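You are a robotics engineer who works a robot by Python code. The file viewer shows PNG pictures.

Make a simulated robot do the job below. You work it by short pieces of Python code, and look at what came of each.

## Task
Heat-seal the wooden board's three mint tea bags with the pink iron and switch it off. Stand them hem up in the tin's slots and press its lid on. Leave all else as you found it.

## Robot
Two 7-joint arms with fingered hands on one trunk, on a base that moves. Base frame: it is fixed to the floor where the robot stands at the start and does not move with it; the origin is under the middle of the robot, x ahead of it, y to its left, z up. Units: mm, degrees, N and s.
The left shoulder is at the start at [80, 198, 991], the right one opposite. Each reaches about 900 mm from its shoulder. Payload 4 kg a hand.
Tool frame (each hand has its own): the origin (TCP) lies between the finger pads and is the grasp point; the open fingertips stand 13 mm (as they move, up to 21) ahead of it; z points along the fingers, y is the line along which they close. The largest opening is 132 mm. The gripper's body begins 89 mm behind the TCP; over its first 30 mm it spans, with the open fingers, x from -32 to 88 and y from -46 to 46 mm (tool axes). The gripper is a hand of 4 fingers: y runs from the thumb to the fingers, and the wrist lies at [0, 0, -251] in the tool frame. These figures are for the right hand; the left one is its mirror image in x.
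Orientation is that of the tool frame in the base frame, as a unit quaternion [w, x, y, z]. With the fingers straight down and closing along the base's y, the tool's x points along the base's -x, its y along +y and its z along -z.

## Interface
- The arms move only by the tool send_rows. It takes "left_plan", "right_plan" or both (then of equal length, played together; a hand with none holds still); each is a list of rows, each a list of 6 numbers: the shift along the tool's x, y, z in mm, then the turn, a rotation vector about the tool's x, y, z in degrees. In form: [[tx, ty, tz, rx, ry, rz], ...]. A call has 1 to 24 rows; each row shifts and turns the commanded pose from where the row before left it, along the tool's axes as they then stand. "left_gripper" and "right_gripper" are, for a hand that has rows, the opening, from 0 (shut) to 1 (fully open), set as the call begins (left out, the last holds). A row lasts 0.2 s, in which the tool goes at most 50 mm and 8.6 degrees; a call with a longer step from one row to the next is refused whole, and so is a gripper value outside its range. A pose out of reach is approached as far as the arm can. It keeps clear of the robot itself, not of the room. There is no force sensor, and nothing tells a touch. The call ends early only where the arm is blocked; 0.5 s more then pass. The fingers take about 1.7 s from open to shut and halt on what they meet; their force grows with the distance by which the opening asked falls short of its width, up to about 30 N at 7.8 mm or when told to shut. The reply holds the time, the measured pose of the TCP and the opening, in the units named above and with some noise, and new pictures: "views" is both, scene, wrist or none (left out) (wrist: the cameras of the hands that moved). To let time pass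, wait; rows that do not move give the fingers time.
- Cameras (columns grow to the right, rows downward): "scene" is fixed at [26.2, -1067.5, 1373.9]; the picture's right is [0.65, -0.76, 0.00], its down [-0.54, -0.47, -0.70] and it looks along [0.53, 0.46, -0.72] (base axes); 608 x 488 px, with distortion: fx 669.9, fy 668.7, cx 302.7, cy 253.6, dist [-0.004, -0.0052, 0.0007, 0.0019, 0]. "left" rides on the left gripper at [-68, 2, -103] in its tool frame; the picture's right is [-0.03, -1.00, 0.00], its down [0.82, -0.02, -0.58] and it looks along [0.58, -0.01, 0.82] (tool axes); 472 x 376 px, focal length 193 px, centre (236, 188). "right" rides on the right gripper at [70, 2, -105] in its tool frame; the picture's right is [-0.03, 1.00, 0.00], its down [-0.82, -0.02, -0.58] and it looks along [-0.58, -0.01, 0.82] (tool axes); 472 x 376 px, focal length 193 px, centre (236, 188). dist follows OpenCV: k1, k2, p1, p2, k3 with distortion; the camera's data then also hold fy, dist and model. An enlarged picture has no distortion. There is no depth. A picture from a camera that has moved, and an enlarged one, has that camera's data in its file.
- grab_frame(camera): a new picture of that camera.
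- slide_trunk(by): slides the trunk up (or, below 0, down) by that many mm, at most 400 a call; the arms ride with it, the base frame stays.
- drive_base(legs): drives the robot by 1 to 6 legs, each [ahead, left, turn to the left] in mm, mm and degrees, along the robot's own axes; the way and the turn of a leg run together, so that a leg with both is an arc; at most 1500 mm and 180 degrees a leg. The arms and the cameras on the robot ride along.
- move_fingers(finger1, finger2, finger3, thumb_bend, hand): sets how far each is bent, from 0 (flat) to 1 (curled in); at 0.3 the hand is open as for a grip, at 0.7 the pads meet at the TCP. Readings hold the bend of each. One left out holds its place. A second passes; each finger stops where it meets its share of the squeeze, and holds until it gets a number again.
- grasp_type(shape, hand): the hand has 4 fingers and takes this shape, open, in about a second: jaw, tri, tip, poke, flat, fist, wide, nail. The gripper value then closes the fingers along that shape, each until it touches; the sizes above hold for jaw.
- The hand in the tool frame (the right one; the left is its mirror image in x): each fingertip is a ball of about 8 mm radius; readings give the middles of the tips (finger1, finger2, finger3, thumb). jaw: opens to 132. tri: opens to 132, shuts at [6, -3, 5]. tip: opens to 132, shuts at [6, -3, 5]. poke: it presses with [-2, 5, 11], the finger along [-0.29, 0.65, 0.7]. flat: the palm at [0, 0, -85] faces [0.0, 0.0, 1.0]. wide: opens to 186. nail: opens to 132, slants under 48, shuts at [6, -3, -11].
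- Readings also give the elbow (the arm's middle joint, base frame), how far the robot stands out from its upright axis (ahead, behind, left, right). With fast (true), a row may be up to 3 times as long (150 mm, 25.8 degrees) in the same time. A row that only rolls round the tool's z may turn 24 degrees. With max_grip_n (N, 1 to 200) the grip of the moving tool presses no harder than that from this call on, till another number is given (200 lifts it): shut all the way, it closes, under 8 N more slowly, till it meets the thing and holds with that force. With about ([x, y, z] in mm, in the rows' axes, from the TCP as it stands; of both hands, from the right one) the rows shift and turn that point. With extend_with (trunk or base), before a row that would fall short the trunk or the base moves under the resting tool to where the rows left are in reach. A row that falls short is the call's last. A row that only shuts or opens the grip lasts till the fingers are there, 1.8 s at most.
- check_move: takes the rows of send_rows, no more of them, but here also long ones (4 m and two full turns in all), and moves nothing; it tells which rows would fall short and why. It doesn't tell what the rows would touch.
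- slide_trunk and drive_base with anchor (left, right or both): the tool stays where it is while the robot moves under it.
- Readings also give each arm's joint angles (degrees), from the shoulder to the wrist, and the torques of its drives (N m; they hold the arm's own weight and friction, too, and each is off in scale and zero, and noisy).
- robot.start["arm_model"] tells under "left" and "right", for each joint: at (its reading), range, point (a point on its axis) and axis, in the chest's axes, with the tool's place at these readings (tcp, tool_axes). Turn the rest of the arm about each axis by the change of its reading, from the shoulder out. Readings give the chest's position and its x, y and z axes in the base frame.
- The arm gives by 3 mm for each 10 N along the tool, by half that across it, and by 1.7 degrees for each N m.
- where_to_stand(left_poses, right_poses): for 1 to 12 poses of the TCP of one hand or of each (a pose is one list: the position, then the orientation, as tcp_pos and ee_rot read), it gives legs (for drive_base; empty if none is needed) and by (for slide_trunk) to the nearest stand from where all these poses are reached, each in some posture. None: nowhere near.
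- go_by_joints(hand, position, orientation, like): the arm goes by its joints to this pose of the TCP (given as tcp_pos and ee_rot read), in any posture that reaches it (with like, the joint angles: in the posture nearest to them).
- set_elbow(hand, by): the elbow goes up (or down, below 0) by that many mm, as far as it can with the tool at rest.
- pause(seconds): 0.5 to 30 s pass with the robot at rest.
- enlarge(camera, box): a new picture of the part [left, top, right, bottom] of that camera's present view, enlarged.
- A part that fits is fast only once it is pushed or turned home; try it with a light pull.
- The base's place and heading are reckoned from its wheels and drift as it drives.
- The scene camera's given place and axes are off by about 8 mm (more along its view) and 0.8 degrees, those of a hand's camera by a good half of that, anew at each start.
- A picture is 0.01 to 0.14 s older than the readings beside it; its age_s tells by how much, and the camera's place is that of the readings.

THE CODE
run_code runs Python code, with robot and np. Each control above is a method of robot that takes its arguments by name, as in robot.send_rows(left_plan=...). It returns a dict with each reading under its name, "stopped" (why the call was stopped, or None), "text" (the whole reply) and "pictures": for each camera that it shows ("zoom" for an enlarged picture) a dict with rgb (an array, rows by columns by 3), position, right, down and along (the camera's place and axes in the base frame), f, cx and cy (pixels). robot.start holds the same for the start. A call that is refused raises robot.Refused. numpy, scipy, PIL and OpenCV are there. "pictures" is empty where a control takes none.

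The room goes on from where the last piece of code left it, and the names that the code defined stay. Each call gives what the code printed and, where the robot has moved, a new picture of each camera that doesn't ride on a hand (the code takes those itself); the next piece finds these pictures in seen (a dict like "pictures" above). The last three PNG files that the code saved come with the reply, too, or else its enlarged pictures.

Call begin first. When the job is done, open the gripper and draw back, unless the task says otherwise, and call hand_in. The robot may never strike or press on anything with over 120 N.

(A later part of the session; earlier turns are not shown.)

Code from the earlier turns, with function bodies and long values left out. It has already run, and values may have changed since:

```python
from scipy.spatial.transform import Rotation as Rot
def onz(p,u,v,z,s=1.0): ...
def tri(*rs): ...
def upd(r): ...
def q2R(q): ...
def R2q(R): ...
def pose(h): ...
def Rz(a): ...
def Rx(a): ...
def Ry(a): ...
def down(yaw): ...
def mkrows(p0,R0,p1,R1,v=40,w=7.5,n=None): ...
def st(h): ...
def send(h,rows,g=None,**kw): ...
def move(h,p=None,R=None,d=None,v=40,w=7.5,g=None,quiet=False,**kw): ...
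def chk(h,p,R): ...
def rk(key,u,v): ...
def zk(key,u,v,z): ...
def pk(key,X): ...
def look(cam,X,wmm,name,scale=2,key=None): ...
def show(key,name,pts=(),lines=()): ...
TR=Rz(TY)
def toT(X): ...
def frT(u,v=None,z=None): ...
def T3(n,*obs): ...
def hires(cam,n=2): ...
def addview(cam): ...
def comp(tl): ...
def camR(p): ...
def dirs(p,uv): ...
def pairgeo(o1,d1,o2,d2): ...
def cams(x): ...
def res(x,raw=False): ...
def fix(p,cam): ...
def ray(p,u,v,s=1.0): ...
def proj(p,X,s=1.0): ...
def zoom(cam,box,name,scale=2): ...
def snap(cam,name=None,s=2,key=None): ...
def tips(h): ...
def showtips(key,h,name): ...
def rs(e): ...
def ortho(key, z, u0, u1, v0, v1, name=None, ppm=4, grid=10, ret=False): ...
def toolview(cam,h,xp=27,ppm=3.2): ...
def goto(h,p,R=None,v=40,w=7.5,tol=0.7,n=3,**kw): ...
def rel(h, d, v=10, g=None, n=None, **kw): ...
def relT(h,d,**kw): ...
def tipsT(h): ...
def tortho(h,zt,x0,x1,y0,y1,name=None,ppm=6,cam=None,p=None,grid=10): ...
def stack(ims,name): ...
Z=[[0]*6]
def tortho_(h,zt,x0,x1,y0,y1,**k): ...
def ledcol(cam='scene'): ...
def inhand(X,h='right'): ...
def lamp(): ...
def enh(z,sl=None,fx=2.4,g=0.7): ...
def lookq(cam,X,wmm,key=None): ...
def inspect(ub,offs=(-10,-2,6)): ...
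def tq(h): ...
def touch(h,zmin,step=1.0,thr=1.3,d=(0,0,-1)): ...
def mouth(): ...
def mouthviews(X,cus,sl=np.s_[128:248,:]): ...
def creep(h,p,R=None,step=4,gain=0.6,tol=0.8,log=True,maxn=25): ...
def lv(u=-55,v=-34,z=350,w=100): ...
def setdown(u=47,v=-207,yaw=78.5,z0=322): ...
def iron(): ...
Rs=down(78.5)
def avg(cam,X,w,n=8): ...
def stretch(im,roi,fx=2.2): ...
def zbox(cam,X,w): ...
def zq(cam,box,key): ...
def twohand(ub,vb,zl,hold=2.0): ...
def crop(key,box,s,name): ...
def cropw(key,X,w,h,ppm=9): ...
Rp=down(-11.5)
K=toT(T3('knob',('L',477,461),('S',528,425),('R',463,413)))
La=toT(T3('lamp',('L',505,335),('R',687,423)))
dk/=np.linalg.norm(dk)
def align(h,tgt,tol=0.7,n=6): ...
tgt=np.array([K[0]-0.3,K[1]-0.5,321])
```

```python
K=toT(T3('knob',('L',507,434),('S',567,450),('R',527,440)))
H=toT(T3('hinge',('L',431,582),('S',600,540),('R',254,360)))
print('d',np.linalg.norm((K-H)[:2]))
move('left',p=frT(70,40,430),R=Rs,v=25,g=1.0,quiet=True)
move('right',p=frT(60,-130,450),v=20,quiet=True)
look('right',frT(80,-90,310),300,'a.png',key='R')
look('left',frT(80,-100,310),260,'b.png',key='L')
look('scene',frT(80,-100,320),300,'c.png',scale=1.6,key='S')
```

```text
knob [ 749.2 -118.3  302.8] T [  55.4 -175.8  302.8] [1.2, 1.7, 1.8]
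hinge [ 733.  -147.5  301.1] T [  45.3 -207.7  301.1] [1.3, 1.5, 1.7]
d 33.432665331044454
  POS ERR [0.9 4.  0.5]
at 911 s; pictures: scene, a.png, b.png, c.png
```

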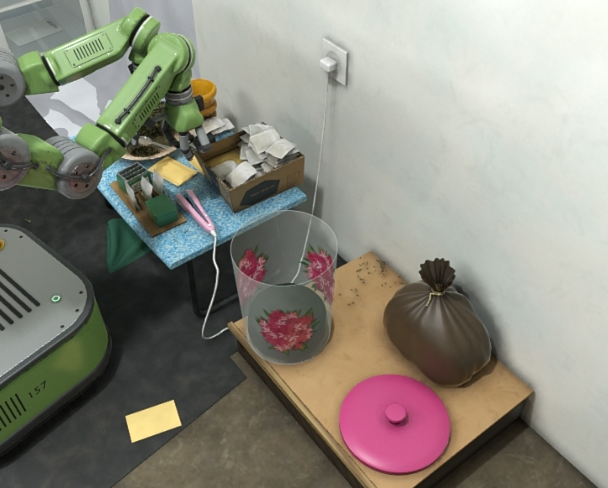

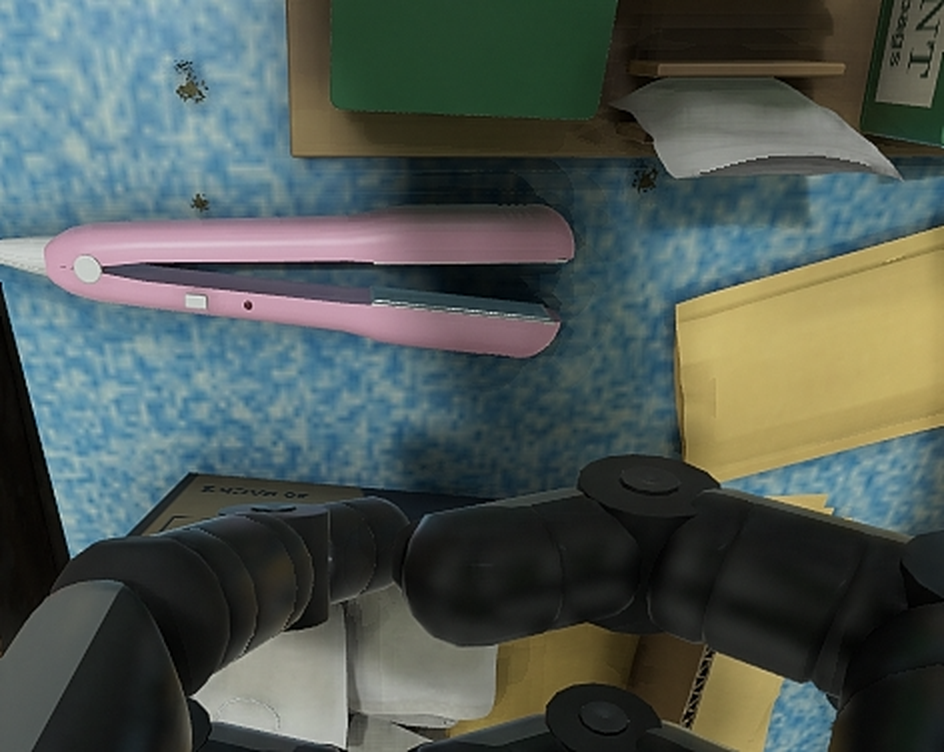

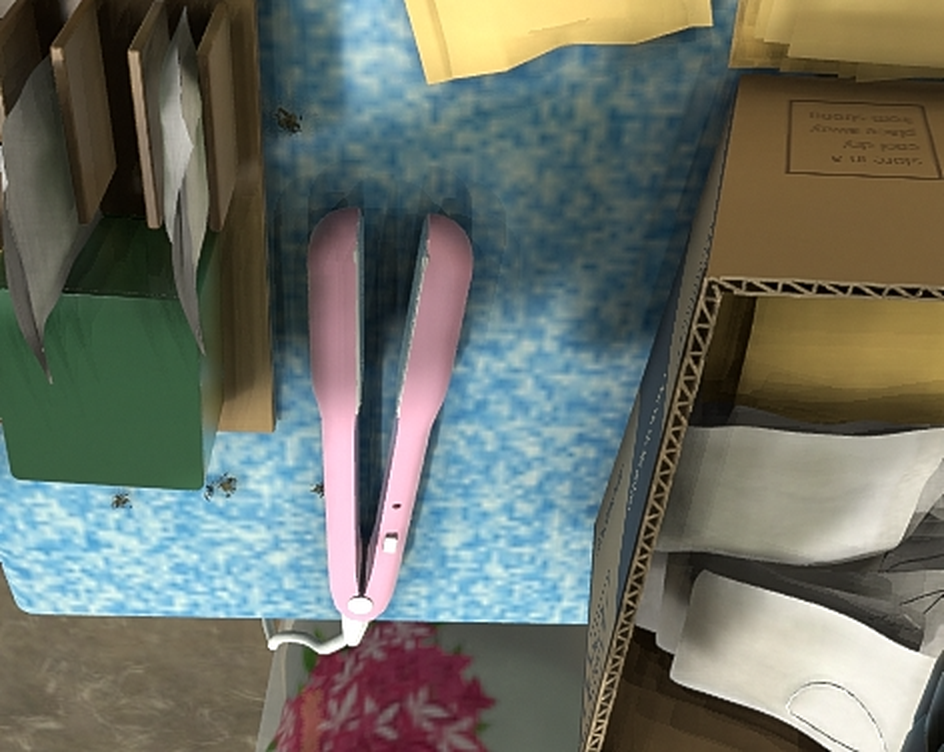

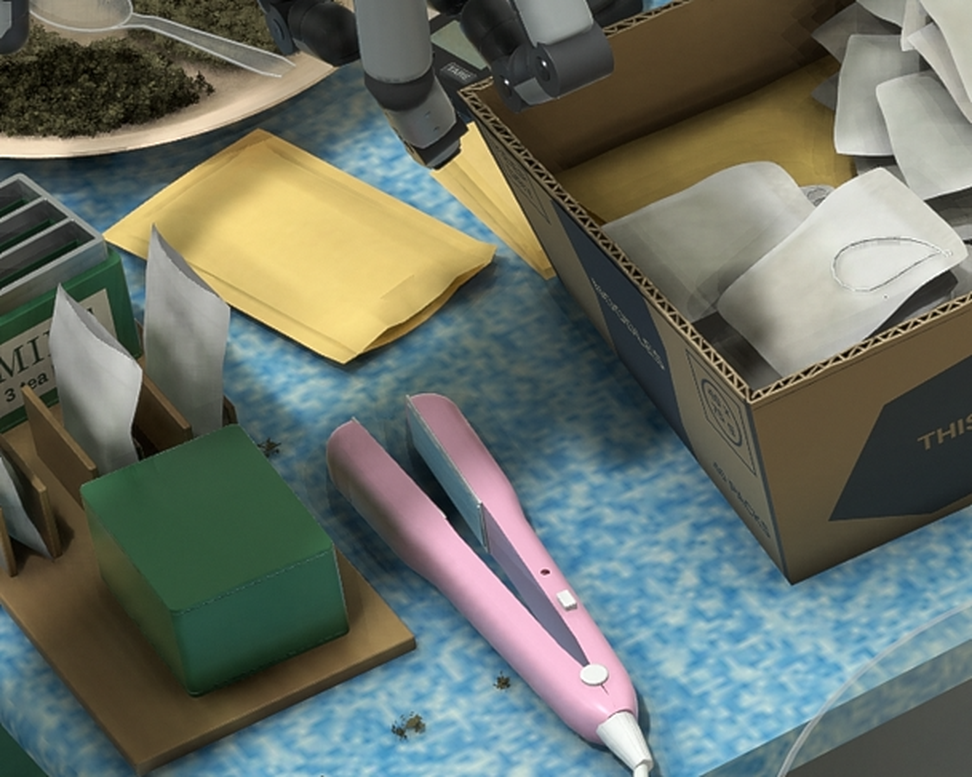

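```python
H=toT(T3('hinge',('L',361,605),('S',594,675),('R',88,268)))
ta=toT(zk('R',572,262,298)); tb=toT(zk('R',560,321,298)); print(ta,tb, toT(zk('L',357,253,298)),toT(zk('L',427,258,298)))
T3('rim +v',('L',708,279),('S',458,90)); print('rim -v',toT(zk('S',752,402,365)))
print('env',[toT(zk('L',x,y,282)) for x,y in [(428,83),(500,72),(560,46),(712,27)]])
print('box bottom',toT(zk('S',792,582,279.6)),toT(zk('L',738,78,279.6)))
```

```text
hinge [ 732.8 -149.5  301. ] T [  45.5 -209.6  301. ] [0.5, 0.3, 0.6]
[ 48.6 -60.6 298. ] [ 66.4 -62.  298. ] [ 47.1 -66.9 298. ] [ 65.9 -68.1 298. ]
rim +v [845.   20.4 368.8] T [121.6 -20.8 368.8] [0.2, 0.2]
rim -v [ 114.6 -200.7  365. ]
env [array([ 65.3, -23.9, 282. ]), array([ 83.7, -20.3, 282. ]), array([ 98.6, -12.6, 282. ]), array([136.3,  -6.5, 282. ])]
box bottom [ 126.  -191.8  279.6] [145.9 -21.7 279.6]
at 911 s; pictures: none, as the robot has not moved
```

```python
Rq=TR@Rot.from_euler('y',-12,degrees=True).as_matrix()@TR.T@down(-12.5)
move('left',p=frT(70,60,440),R=Rs,v=25,quiet=True)
goto('right',frT(49.5,-148.5,345),Rq,v=20,n=1)
tgt=np.array([49.3,-148.5,321]); creep('right',frT(*tgt),Rq,step=8,log=False); align('right',tgt); print(tipsT('right')[3])
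touch('right',310,step=1.2,thr=3.0); print(toT(pose('right')[0]),tipsT('right')[3])
look('left',frT(50,-150,305),160,'b.png',key='L')
look('scene',frT(50,-150,305),160,'c.png',scale=1.6,key='S')
```

```text
right t=914.1 p [748.4 -90.4 344.5] z [0.197, -0.043, -0.979] yaw -12.4 open 0.0 J [-1.6, 4.0, 6.1, 94.4, 139.6, 113.8, 66.3]
   err [-0.5 -0.  -0.5] T [  49.  -148.6  344.5]
aligned [  49.1 -147.9  320.8]
[  50.3 -147.9  315.4]
[(np.float64(318.0), np.float64(25.3)), (np.float64(317.6), np.float64(25.3)), (np.float64(317.1), np.float64(24.6)), (np.float64(316.5), np.float64(24.4)), (np.float64(315.2), np.float64(23.4)), (np.float64(314.5), np.float64(23.0)), (np.float64(314.1), np.float64(22.5)), (np.float64(312.5), np.float64(19.7))]
[  50.1 -148.4  312.5] [  51.3 -147.5  307.9]
at 922 s; pictures: scene, b.png, c.png
```

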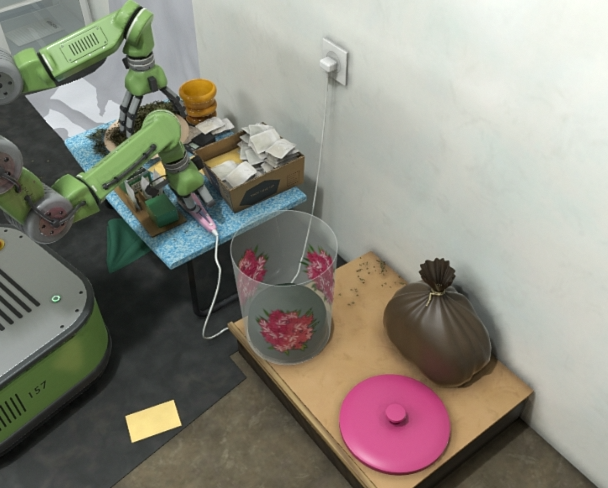

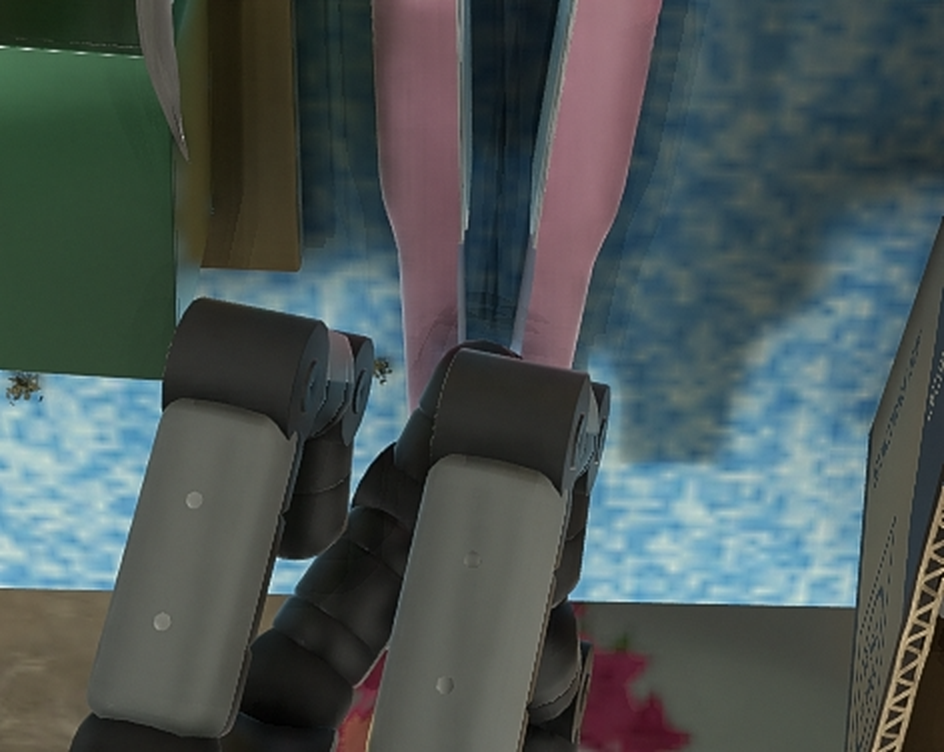

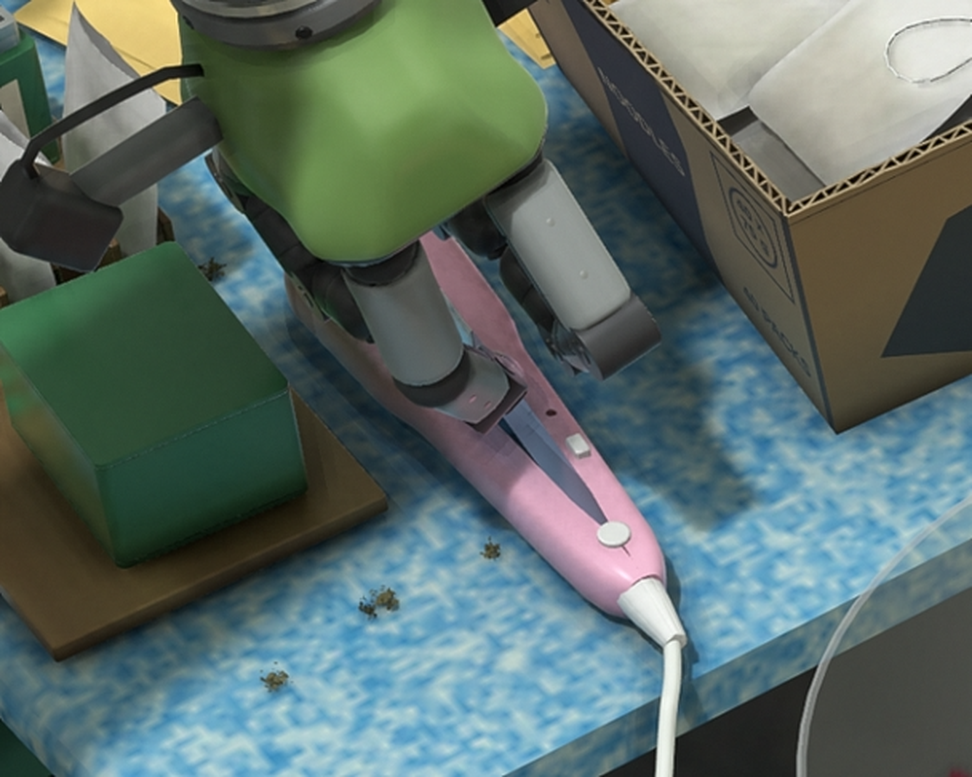

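```python
relT('right',[17,12,0],v=2.5); print(toT(pose('right')[0]),tq('right').sum())
look('left',frT(70,-110,305),240,'b.png',key='L')
look('scene',frT(70,-120,310),240,'c.png',scale=1.6,key='S')
```

```text
[  67.4 -135.8  313.4] 20.71
at 924 s; pictures: scene, b.png, c.png
```

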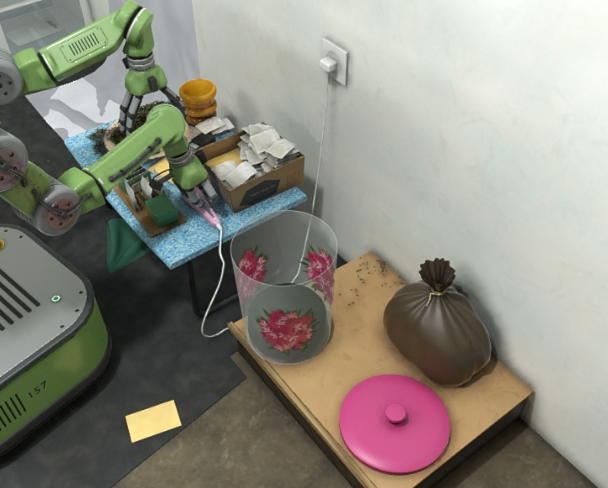

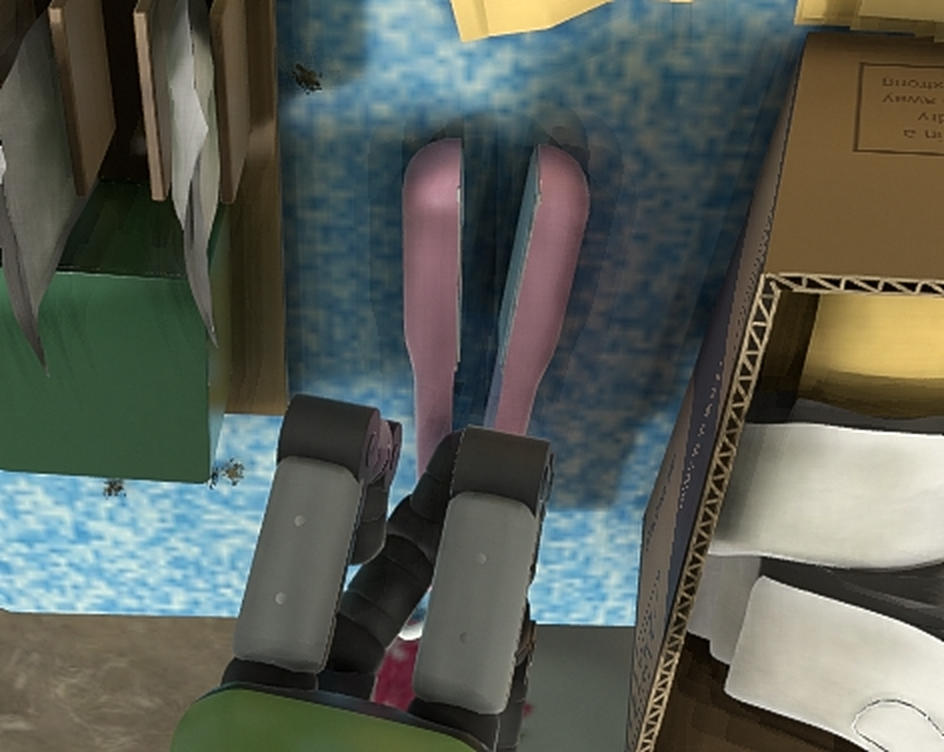

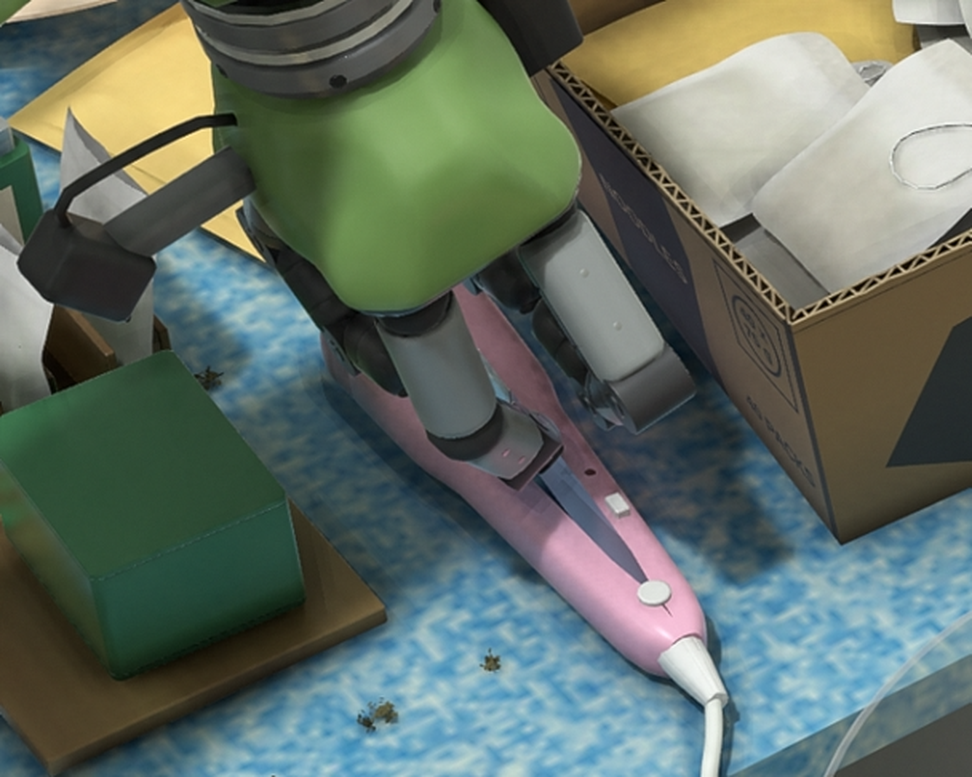

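```python
relT('right',[19,18,0],v=2.5); print(toT(pose('right')[0]),tq('right').sum())
look('left',frT(85,-90,305),240,'a.png',key='L')
relT('right',[-1,0,14],v=4); relT('right',[-20,0,70],v=12)
move('right',p=frT(20,-200,460),R=down(-11.5),v=25,quiet=True)
look('left',frT(85,-90,305),260,'b.png',key='L')
look('scene',frT(80,-100,310),280,'c.png',scale=1.6,key='S')
```

```text
[  87.2 -117.1  311.9] 21.61
at 931 s; pictures: scene, a.png, b.png, c.png
```

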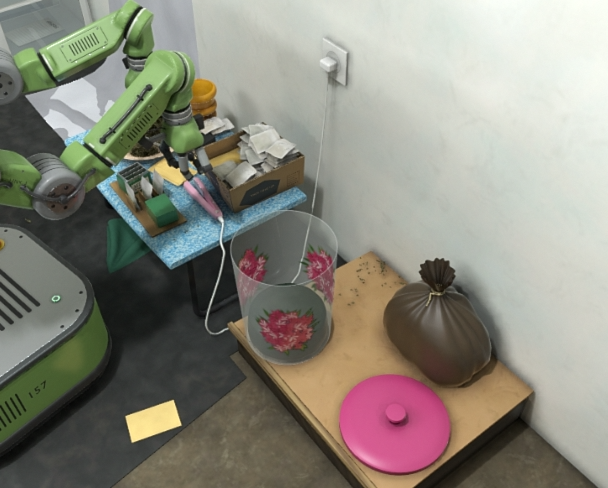

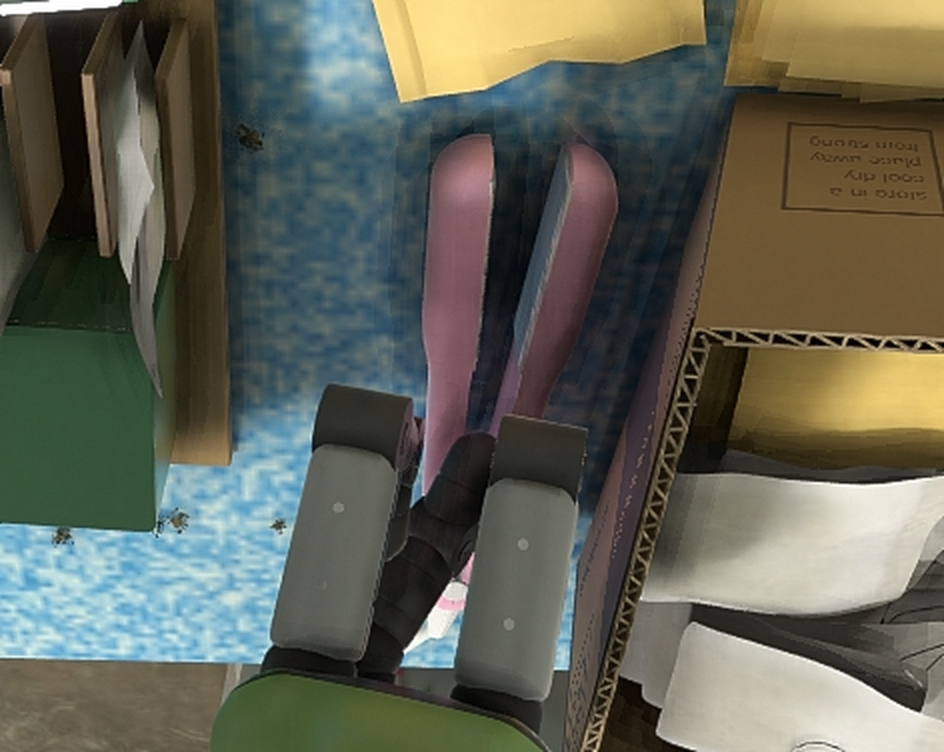

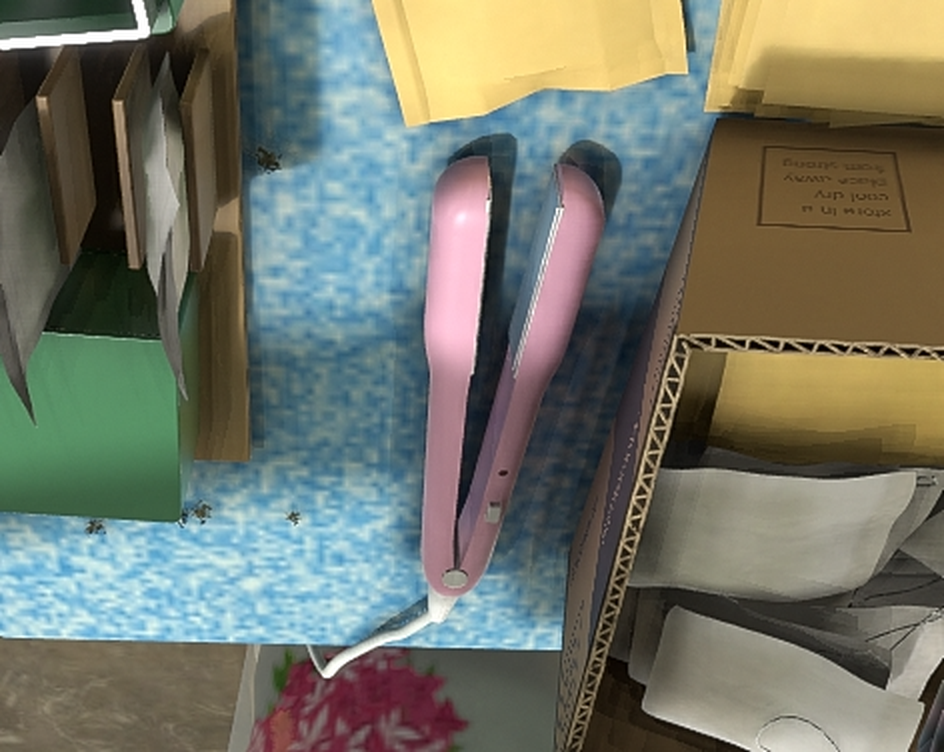

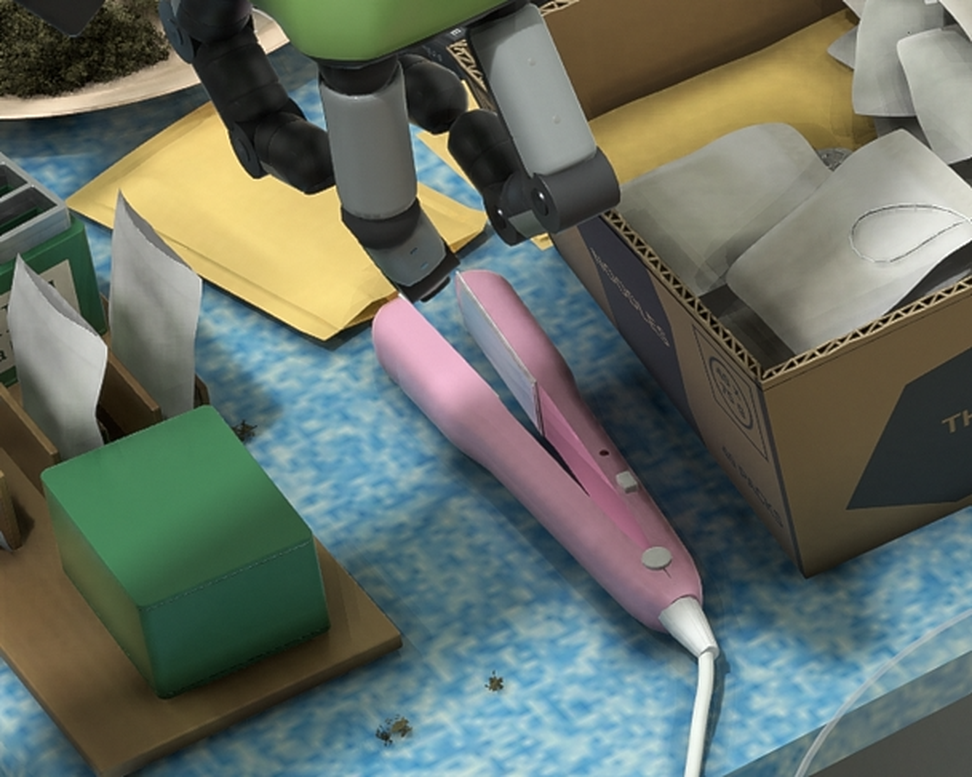

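```python
H=toT(T3('hinge',('L',455,578),('S',656,557))); a=toT(T3('tipa',('L',489,199),('S',396,291))); b=toT(T3('tipb',('L',562,207),('S',459,270)))
c=(a+b)/2; print('hinge off',np.linalg.norm(H[:2]-[93.7,-157.7]),'tips off',np.linalg.norm(c[:2]-[113,-12.5]),'ang',np.degrees(np.arctan2(c[0]-H[0],c[1]-H[1])))
upd(robot.grasp_type(shape='jaw',hand='right'))
move('left',p=frT(-10,130,430),R=Rs,v=25,quiet=True)
move('right',p=frT(-20,-60,430),R=Rs,v=25,g=0.6,quiet=True)
look('left',frT(-16,45,325),110,'a.png',key='L')
look('right',frT(-16,45,325),130,'b.png',key='R')
look('scene',frT(-16,20,325),180,'c.png',scale=1.6,key='S')
```

```text
hinge [ 777.  -127.8  301. ] T [  84.5 -179.6  301. ] [0.6, 0.6]
tipa [808.   15.9 301.6] T [ 86.2 -32.6 301.6] [0.6, 0.6]
tipb [826.5   9.5 300.9] T [105.6 -35.1 300.9] [1.3, 1.3]
hinge off 23.762088154059718 tips off 27.331091113113033 ang 4.50267582464061
at 937 s; pictures: scene, a.png, b.png, c.png
```

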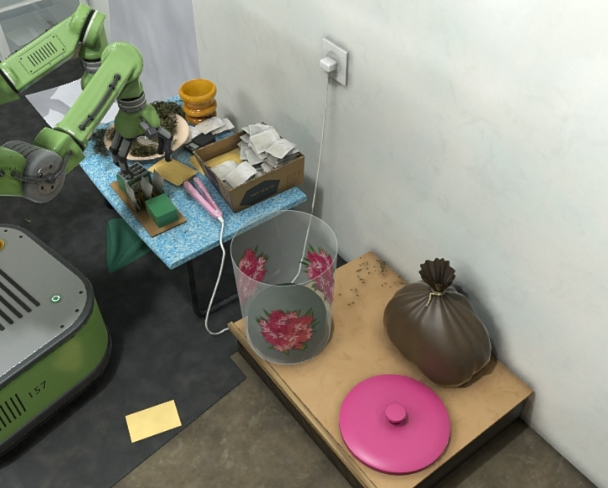

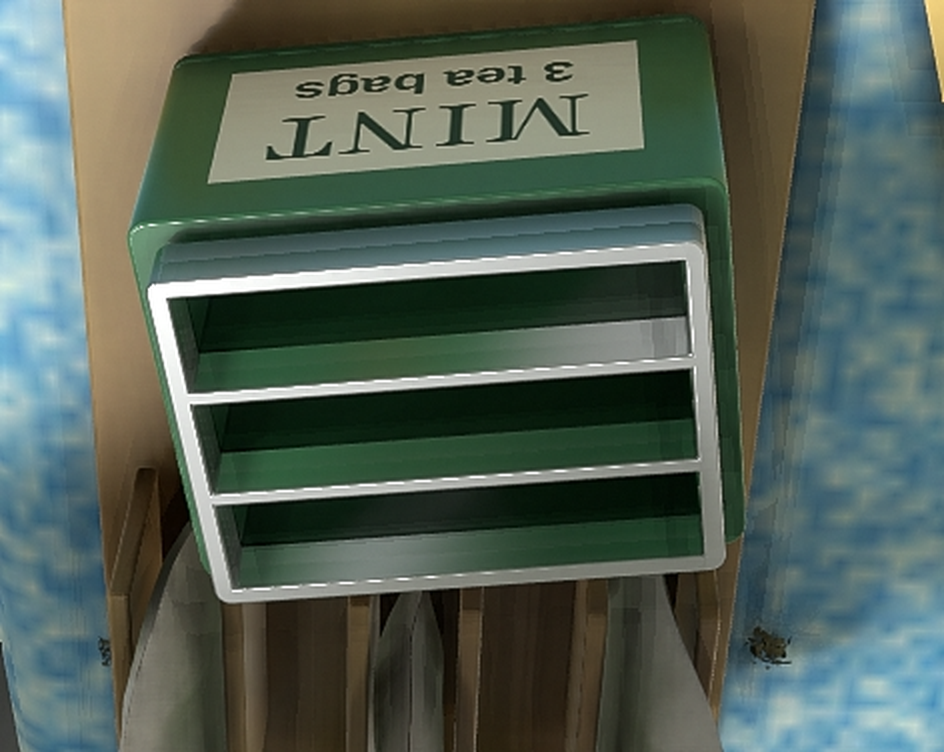

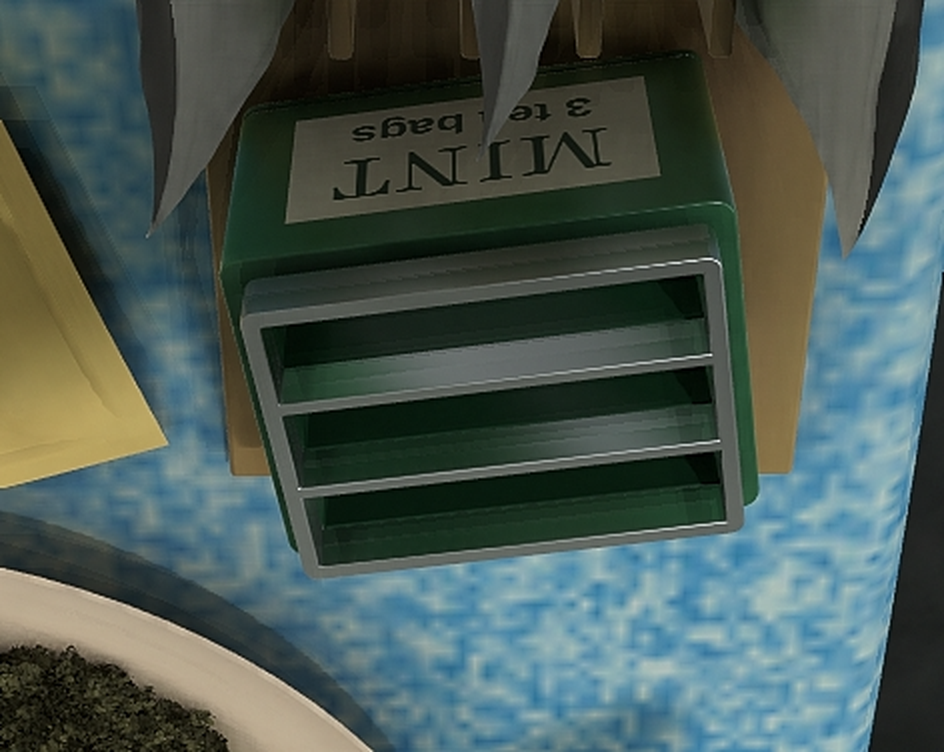

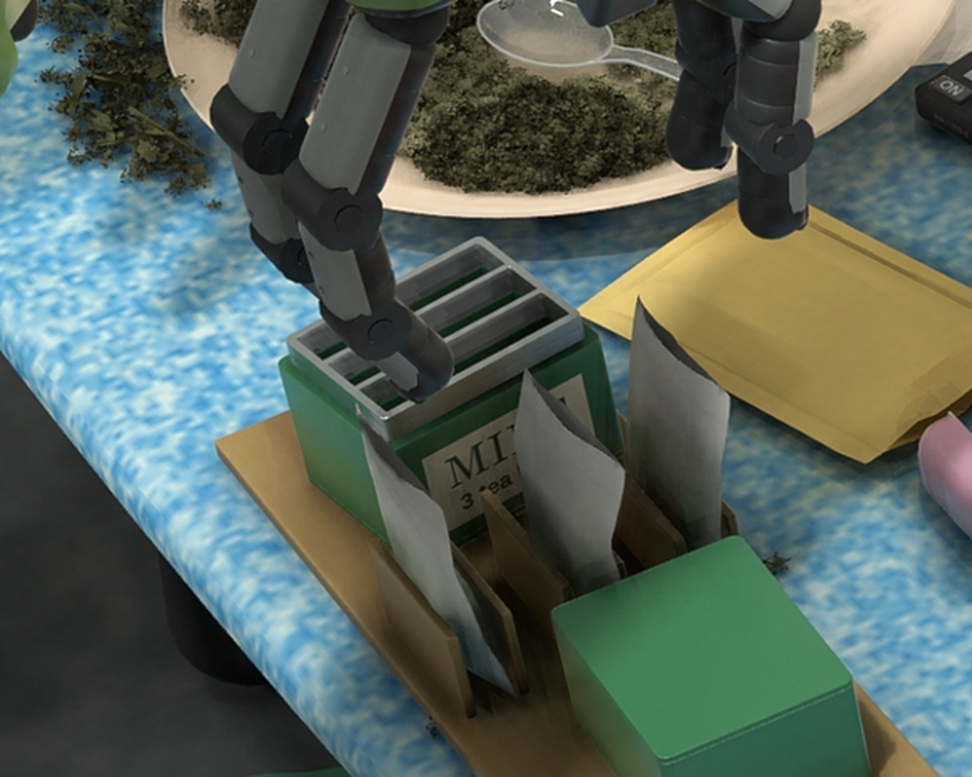

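```python
c1=toT(T3('+v-u',('L',167,298),('R',728,522))); c2=toT(T3('+v+u',('L',686,259),('R',319,566)))
c3=toT(T3('-v+u',('L',704,556),('R',260,328))); c4=toT(T3('-v-u',('L',235,589),('R',702,274)))
d1=toT(T3('d1-u',('L',189,399),('R',720,446))); d2=toT(T3('d1+u',('L',692,362),('R',300,493)))
d3=toT(T3('d2-u',('L',212,499),('R',712,359))); d4=toT(T3('d2+u',('L',699,466),('R',279,409)))
TC=(c1+c2+c3+c4)/4; ax=(c2-c1+c3-c4+d2-d1+d4-d3); ax[2]=0; ax/=np.linalg.norm(ax); ay=np.array([-ax[1],ax[0],0]); print(TC,np.degrees(np.arctan2(ax[1],ax[0])))
for q in (c1,c2,c3,c4,d1,d2,d3,d4): print(round((q-TC)@ax,1),round((q-TC)@ay,1))
for n,(x,y) in dict(o1=(148,287),o2=(705,243),o3=(728,568),o4=(219,603)).items():
    q=toT(zk('L',x,y,TC[2])); print(n,round((q-TC)@ax,1),round((q-TC)@ay,1))
for zz in (320,322,324):
    for n,(k,x,y) in dict(s1=('L',129,230),s2=('L',729,182),s3=('R',219,268),s4=('R',738,203)).items():
        q=toT(zk(k,x,y,zz)); print(zz,n,round((q-TC)@ax,1),round((q-TC)@ay,1))
```

```text
+v-u [692.8 136.9 334.5] T [-50.8  63.  334.5] [0.3, 0.3]
+v+u [750.3 131.9 334.3] T [  6.5  69.6 334.3] [0.2, 0.2]
-v+u [746.6  89.3 334.3] T [ 11.4  27.1 334.3] [0.2, 0.2]
-v-u [689.6  94.  334.3] T [-45.4  20.4 334.3] [0.3, 0.3]
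d1-u [691.7 122.9 334.5] T [-49.1  49.1 334.5] [0.2, 0.2]
d1+u [749.1 118.  334.3] T [  8.2  55.8 334.3] [0.1, 0.1]
d2-u [690.4 108.  334.2] T [-47.3  34.3 334.2] [0.2, 0.2]
d2+u [747.9 103.  334.3] T [  9.9  40.8 334.3] [0.1, 0.1]
[-19.6  45.  334.4] 6.609212292167134
-28.9 21.5
28.7 21.4
28.7 -21.3
-28.5 -21.5
-28.9 7.5
28.8 7.5
-28.8 -7.5
28.8 -7.6
o1 -30.5 23.0
o2 31.1 23.3
o3 31.6 -23.5
o4 -30.5 -23.6
320 s1 -35.0 21.8
320 s2 34.6 22.1
320 s3 35.1 -21.6
320 s4 -35.2 -21.8
322 s1 -34.4 23.0
322 s2 34.6 23.3
322 s3 34.7 -23.0
322 s4 -35.0 -23.1
324 s1 -33.9 24.2
324 s2 34.5 24.5
324 s3 34.2 -24.4
324 s4 -34.9 -24.5
at 937 s; pictures: none, as the robot has not moved
```

```python
TIN=dict(c=TC.copy(),ax=ax.copy(),ay=ay.copy())
def tin(X):
    q=toT(X)-TIN['c']; return np.round([q@TIN['ax'],q@TIN['ay'],toT(X)[2]],1)
def frtin(a,b,z):
    q=TIN['c']+a*TIN['ax']+b*TIN['ay']; return frT(q[0],q[1],z)
move('right',p=frT(-35,-170,410),R=Rs,v=25,g=0.9,quiet=True)
move('left',p=frT(-40,40,410),R=Rs,v=25,g=0.9,quiet=True)
look('left',frT(-25,-28,340),130,'a.png',key='L')
look('right',frT(-25,-28,340),130,'b.png',key='R')
look('scene',frT(-25,-25,330),140,'c.png',scale=1.6,key='S')
```

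```text
at 940 s; pictures: scene, a.png, b.png, c.png
```

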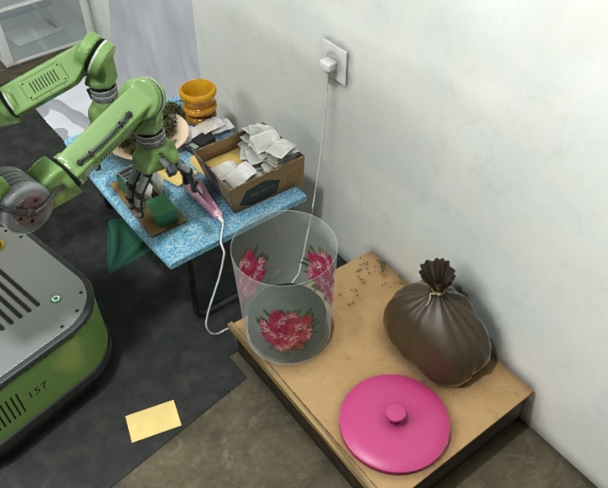

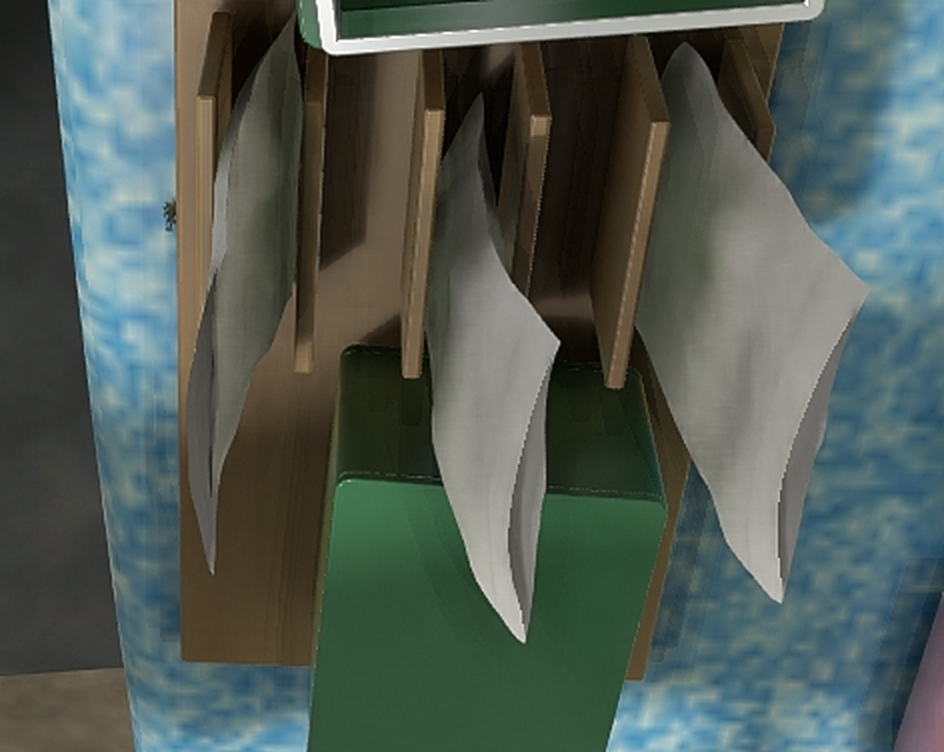

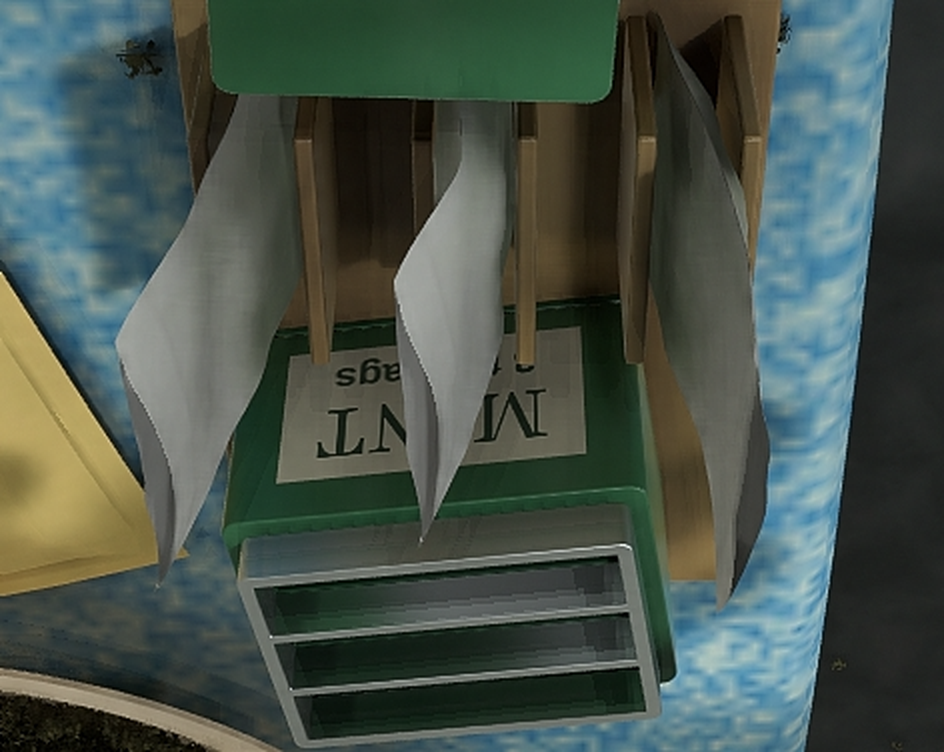

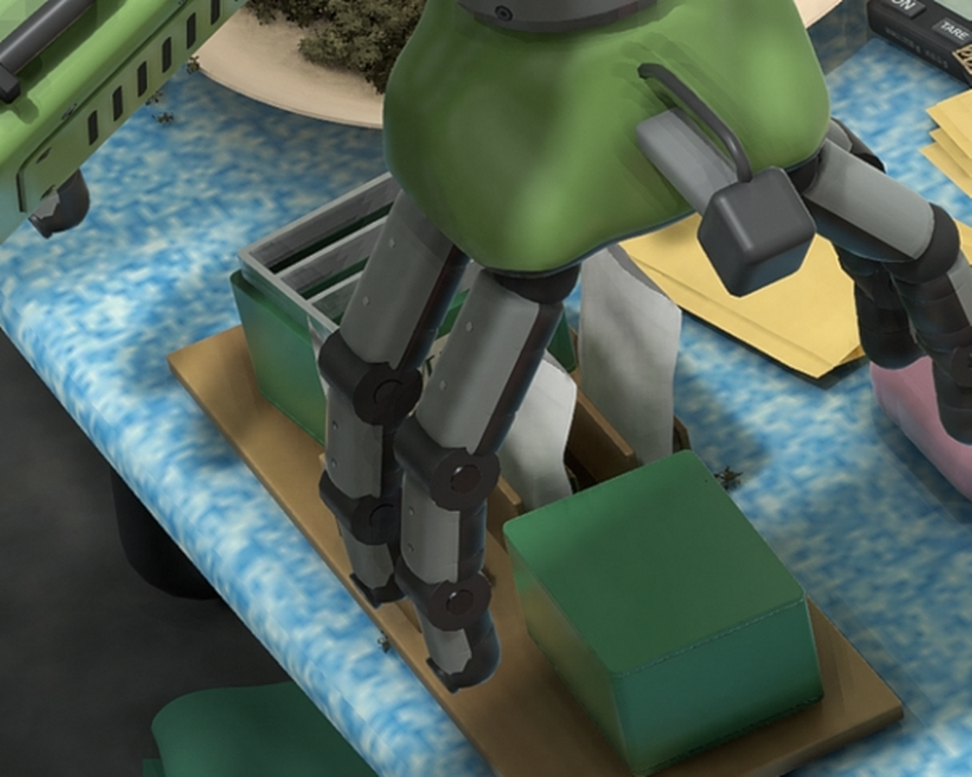

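```python
b1L=toT(T3('1L',('L',225,232),('R',722,609))); b1R=toT(T3('1R',('L',213,574),('R',750,290)))
b2L=toT(T3('2L',('L',560,343),('R',420,543))); b2R=toT(T3('2R',('L',524,643),('R',394,286)))
b3L=toT(T3('3L',('L',868,290),('R',158,588))); b3R=toT(T3('3R',('L',780,602),('R',116,343)))
print([toT(zk('L',x,y,285)) for x,y in [(294,25),(481,95),(687,44)]], toT(zk('R',655,14,285)))
move('right',p=frT(-58,-175,405),R=Rs,v=25,quiet=True)
move('left',p=frT(-59.5,-23.5,400),R=Rs,v=20,g=0.14,quiet=True,max_grip_n=200)
upd(robot.pause(seconds=0.6))
creep('left',frT(-59.5,-23.5,375),Rs,step=8); st('left'); print(tipsT('left'))
look('left',frT(-59,-24,350),100,'a.png',key='L')
look('right',frT(-59,-24,350),100,'b.png',key='R')
```

```text
1L [673.9  80.6 353.9] T [-58.1   4.1 353.9] [0.6, 0.6]
1R [659.5  22.2 349.8] T [-60.5 -56.  349.8] [0.1, 0.1]
2L [711.7  57.3 353.4] T [-16.3 -11.2 353.4] [0.6, 0.6]
2R [701.4   6.2 354.7] T [-16.3 -63.3 354.7] [0.2, 0.2]
3L [750.   59.  353.2] T [ 20.8  -1.9 353.2] [0.5, 0.5]
3R [737.7   8.3 354.6] T [ 18.8 -54.1 354.6] [0.2, 0.2]
[array([-52.2,  -1.5, 285. ]), array([-22.4, -12.6, 285. ]), array([  9.1,  -2.6, 285. ])] [-53.2 -47.3 285. ]
  POS ERR [-0.9 -3.3  1.3]
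creep left [-59.4 -24.2 375.3] t 946.5 [[-1.6, -0.5, -1.3], [-0.0, 0.5, -1.2], [0.5, -0.3, 1.1], [2.0, 0.1, -0.2], [0.1, -0.0, 0.9], [0.1, -0.7, 0.3]]
left t=946.5 p [667.   53.1 375.3] z [0.0, 0.0, -1.0] yaw 78.7 open 17.3 J [-35.7, 2.8, 28.0, 73.6, 132.0, 131.6, -23.7]
[[-76.5  -6.2 370.9]
 [-76.4 -42.  370.2]
 [-42.4 -42.4 370.8]
 [-42.4  -5.6 369.6]]
at 947 s; pictures: scene, a.png, b.png
```

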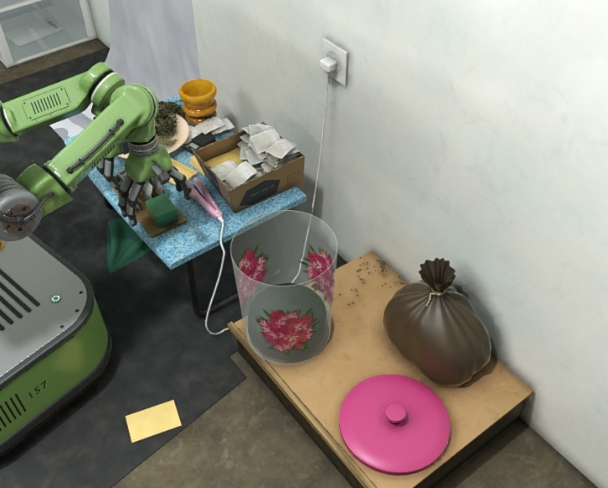

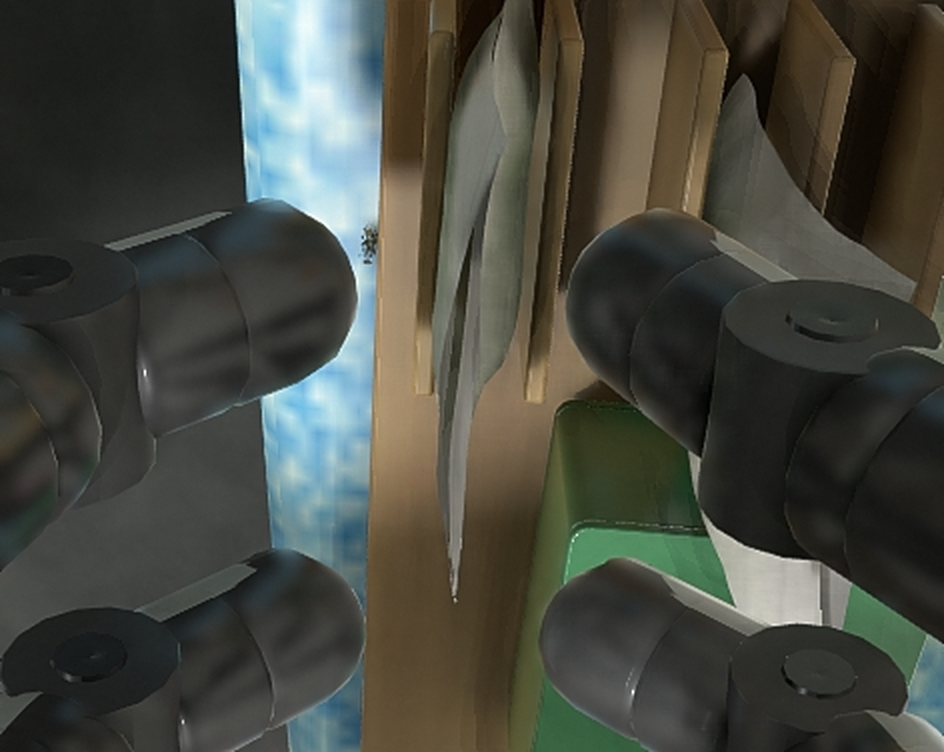

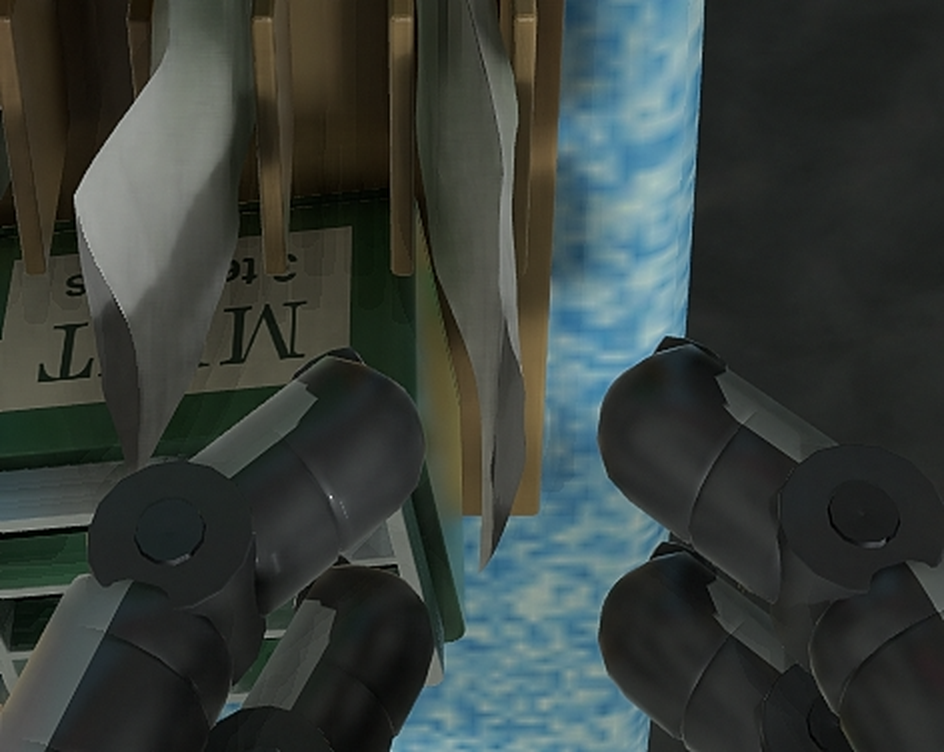

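```python
T3('1L',('L',506,128),('R',481,573))
creep('left',frT(-59.3,-23.5,353),Rs,step=5)
send('left',Z,g=0,max_grip_n=6); upd(robot.pause(seconds=0.5)); st('left'); PG=toT(pose('left')[0]); print(PG)
look('right',frT(-59,-24,335),110,'a.png',key='R')
relT('left',[2,0,15],v=4)
look('left',frT(-57,-24,345),110,'b.png',key='L')
look('right',frT(-57,-24,345),110,'c.png',key='R'); st('left')
```

```text
1L [673.7  81.5 356.3] T [-58.5   4.9 356.3] [0.8, 0.8]
creep left [-60.6 -23.7 353. ] t 950.9 [[0.2, -0.3, 0.1], [-1.9, -1.6, -0.1], [-0.5, 1.0, -0.0], [1.1, -0.1, 0.3], [-1.7, -0.3, 0.1], [0.3, 1.2, -1.1], [0.4, 0.7, 0.5], [-1.3, -0.2, 0.0]]
left t=952.9 p [666.   53.8 353.1] z [-0.002, -0.001, -1.0] yaw 78.4 open 0.0 J [-35.7, 4.2, 24.6, 72.3, 135.5, 126.1, -20.7]
[-60.5 -23.7 353.1]
left t=955.9 p [668.4  50.7 368.8] z [-0.002, -0.001, -1.0] yaw 78.4 open 0.0 J [-35.6, 4.0, 26.6, 72.5, 133.4, 129.4, -22.8]
at 957 s; pictures: scene, a.png, b.png, c.png
```

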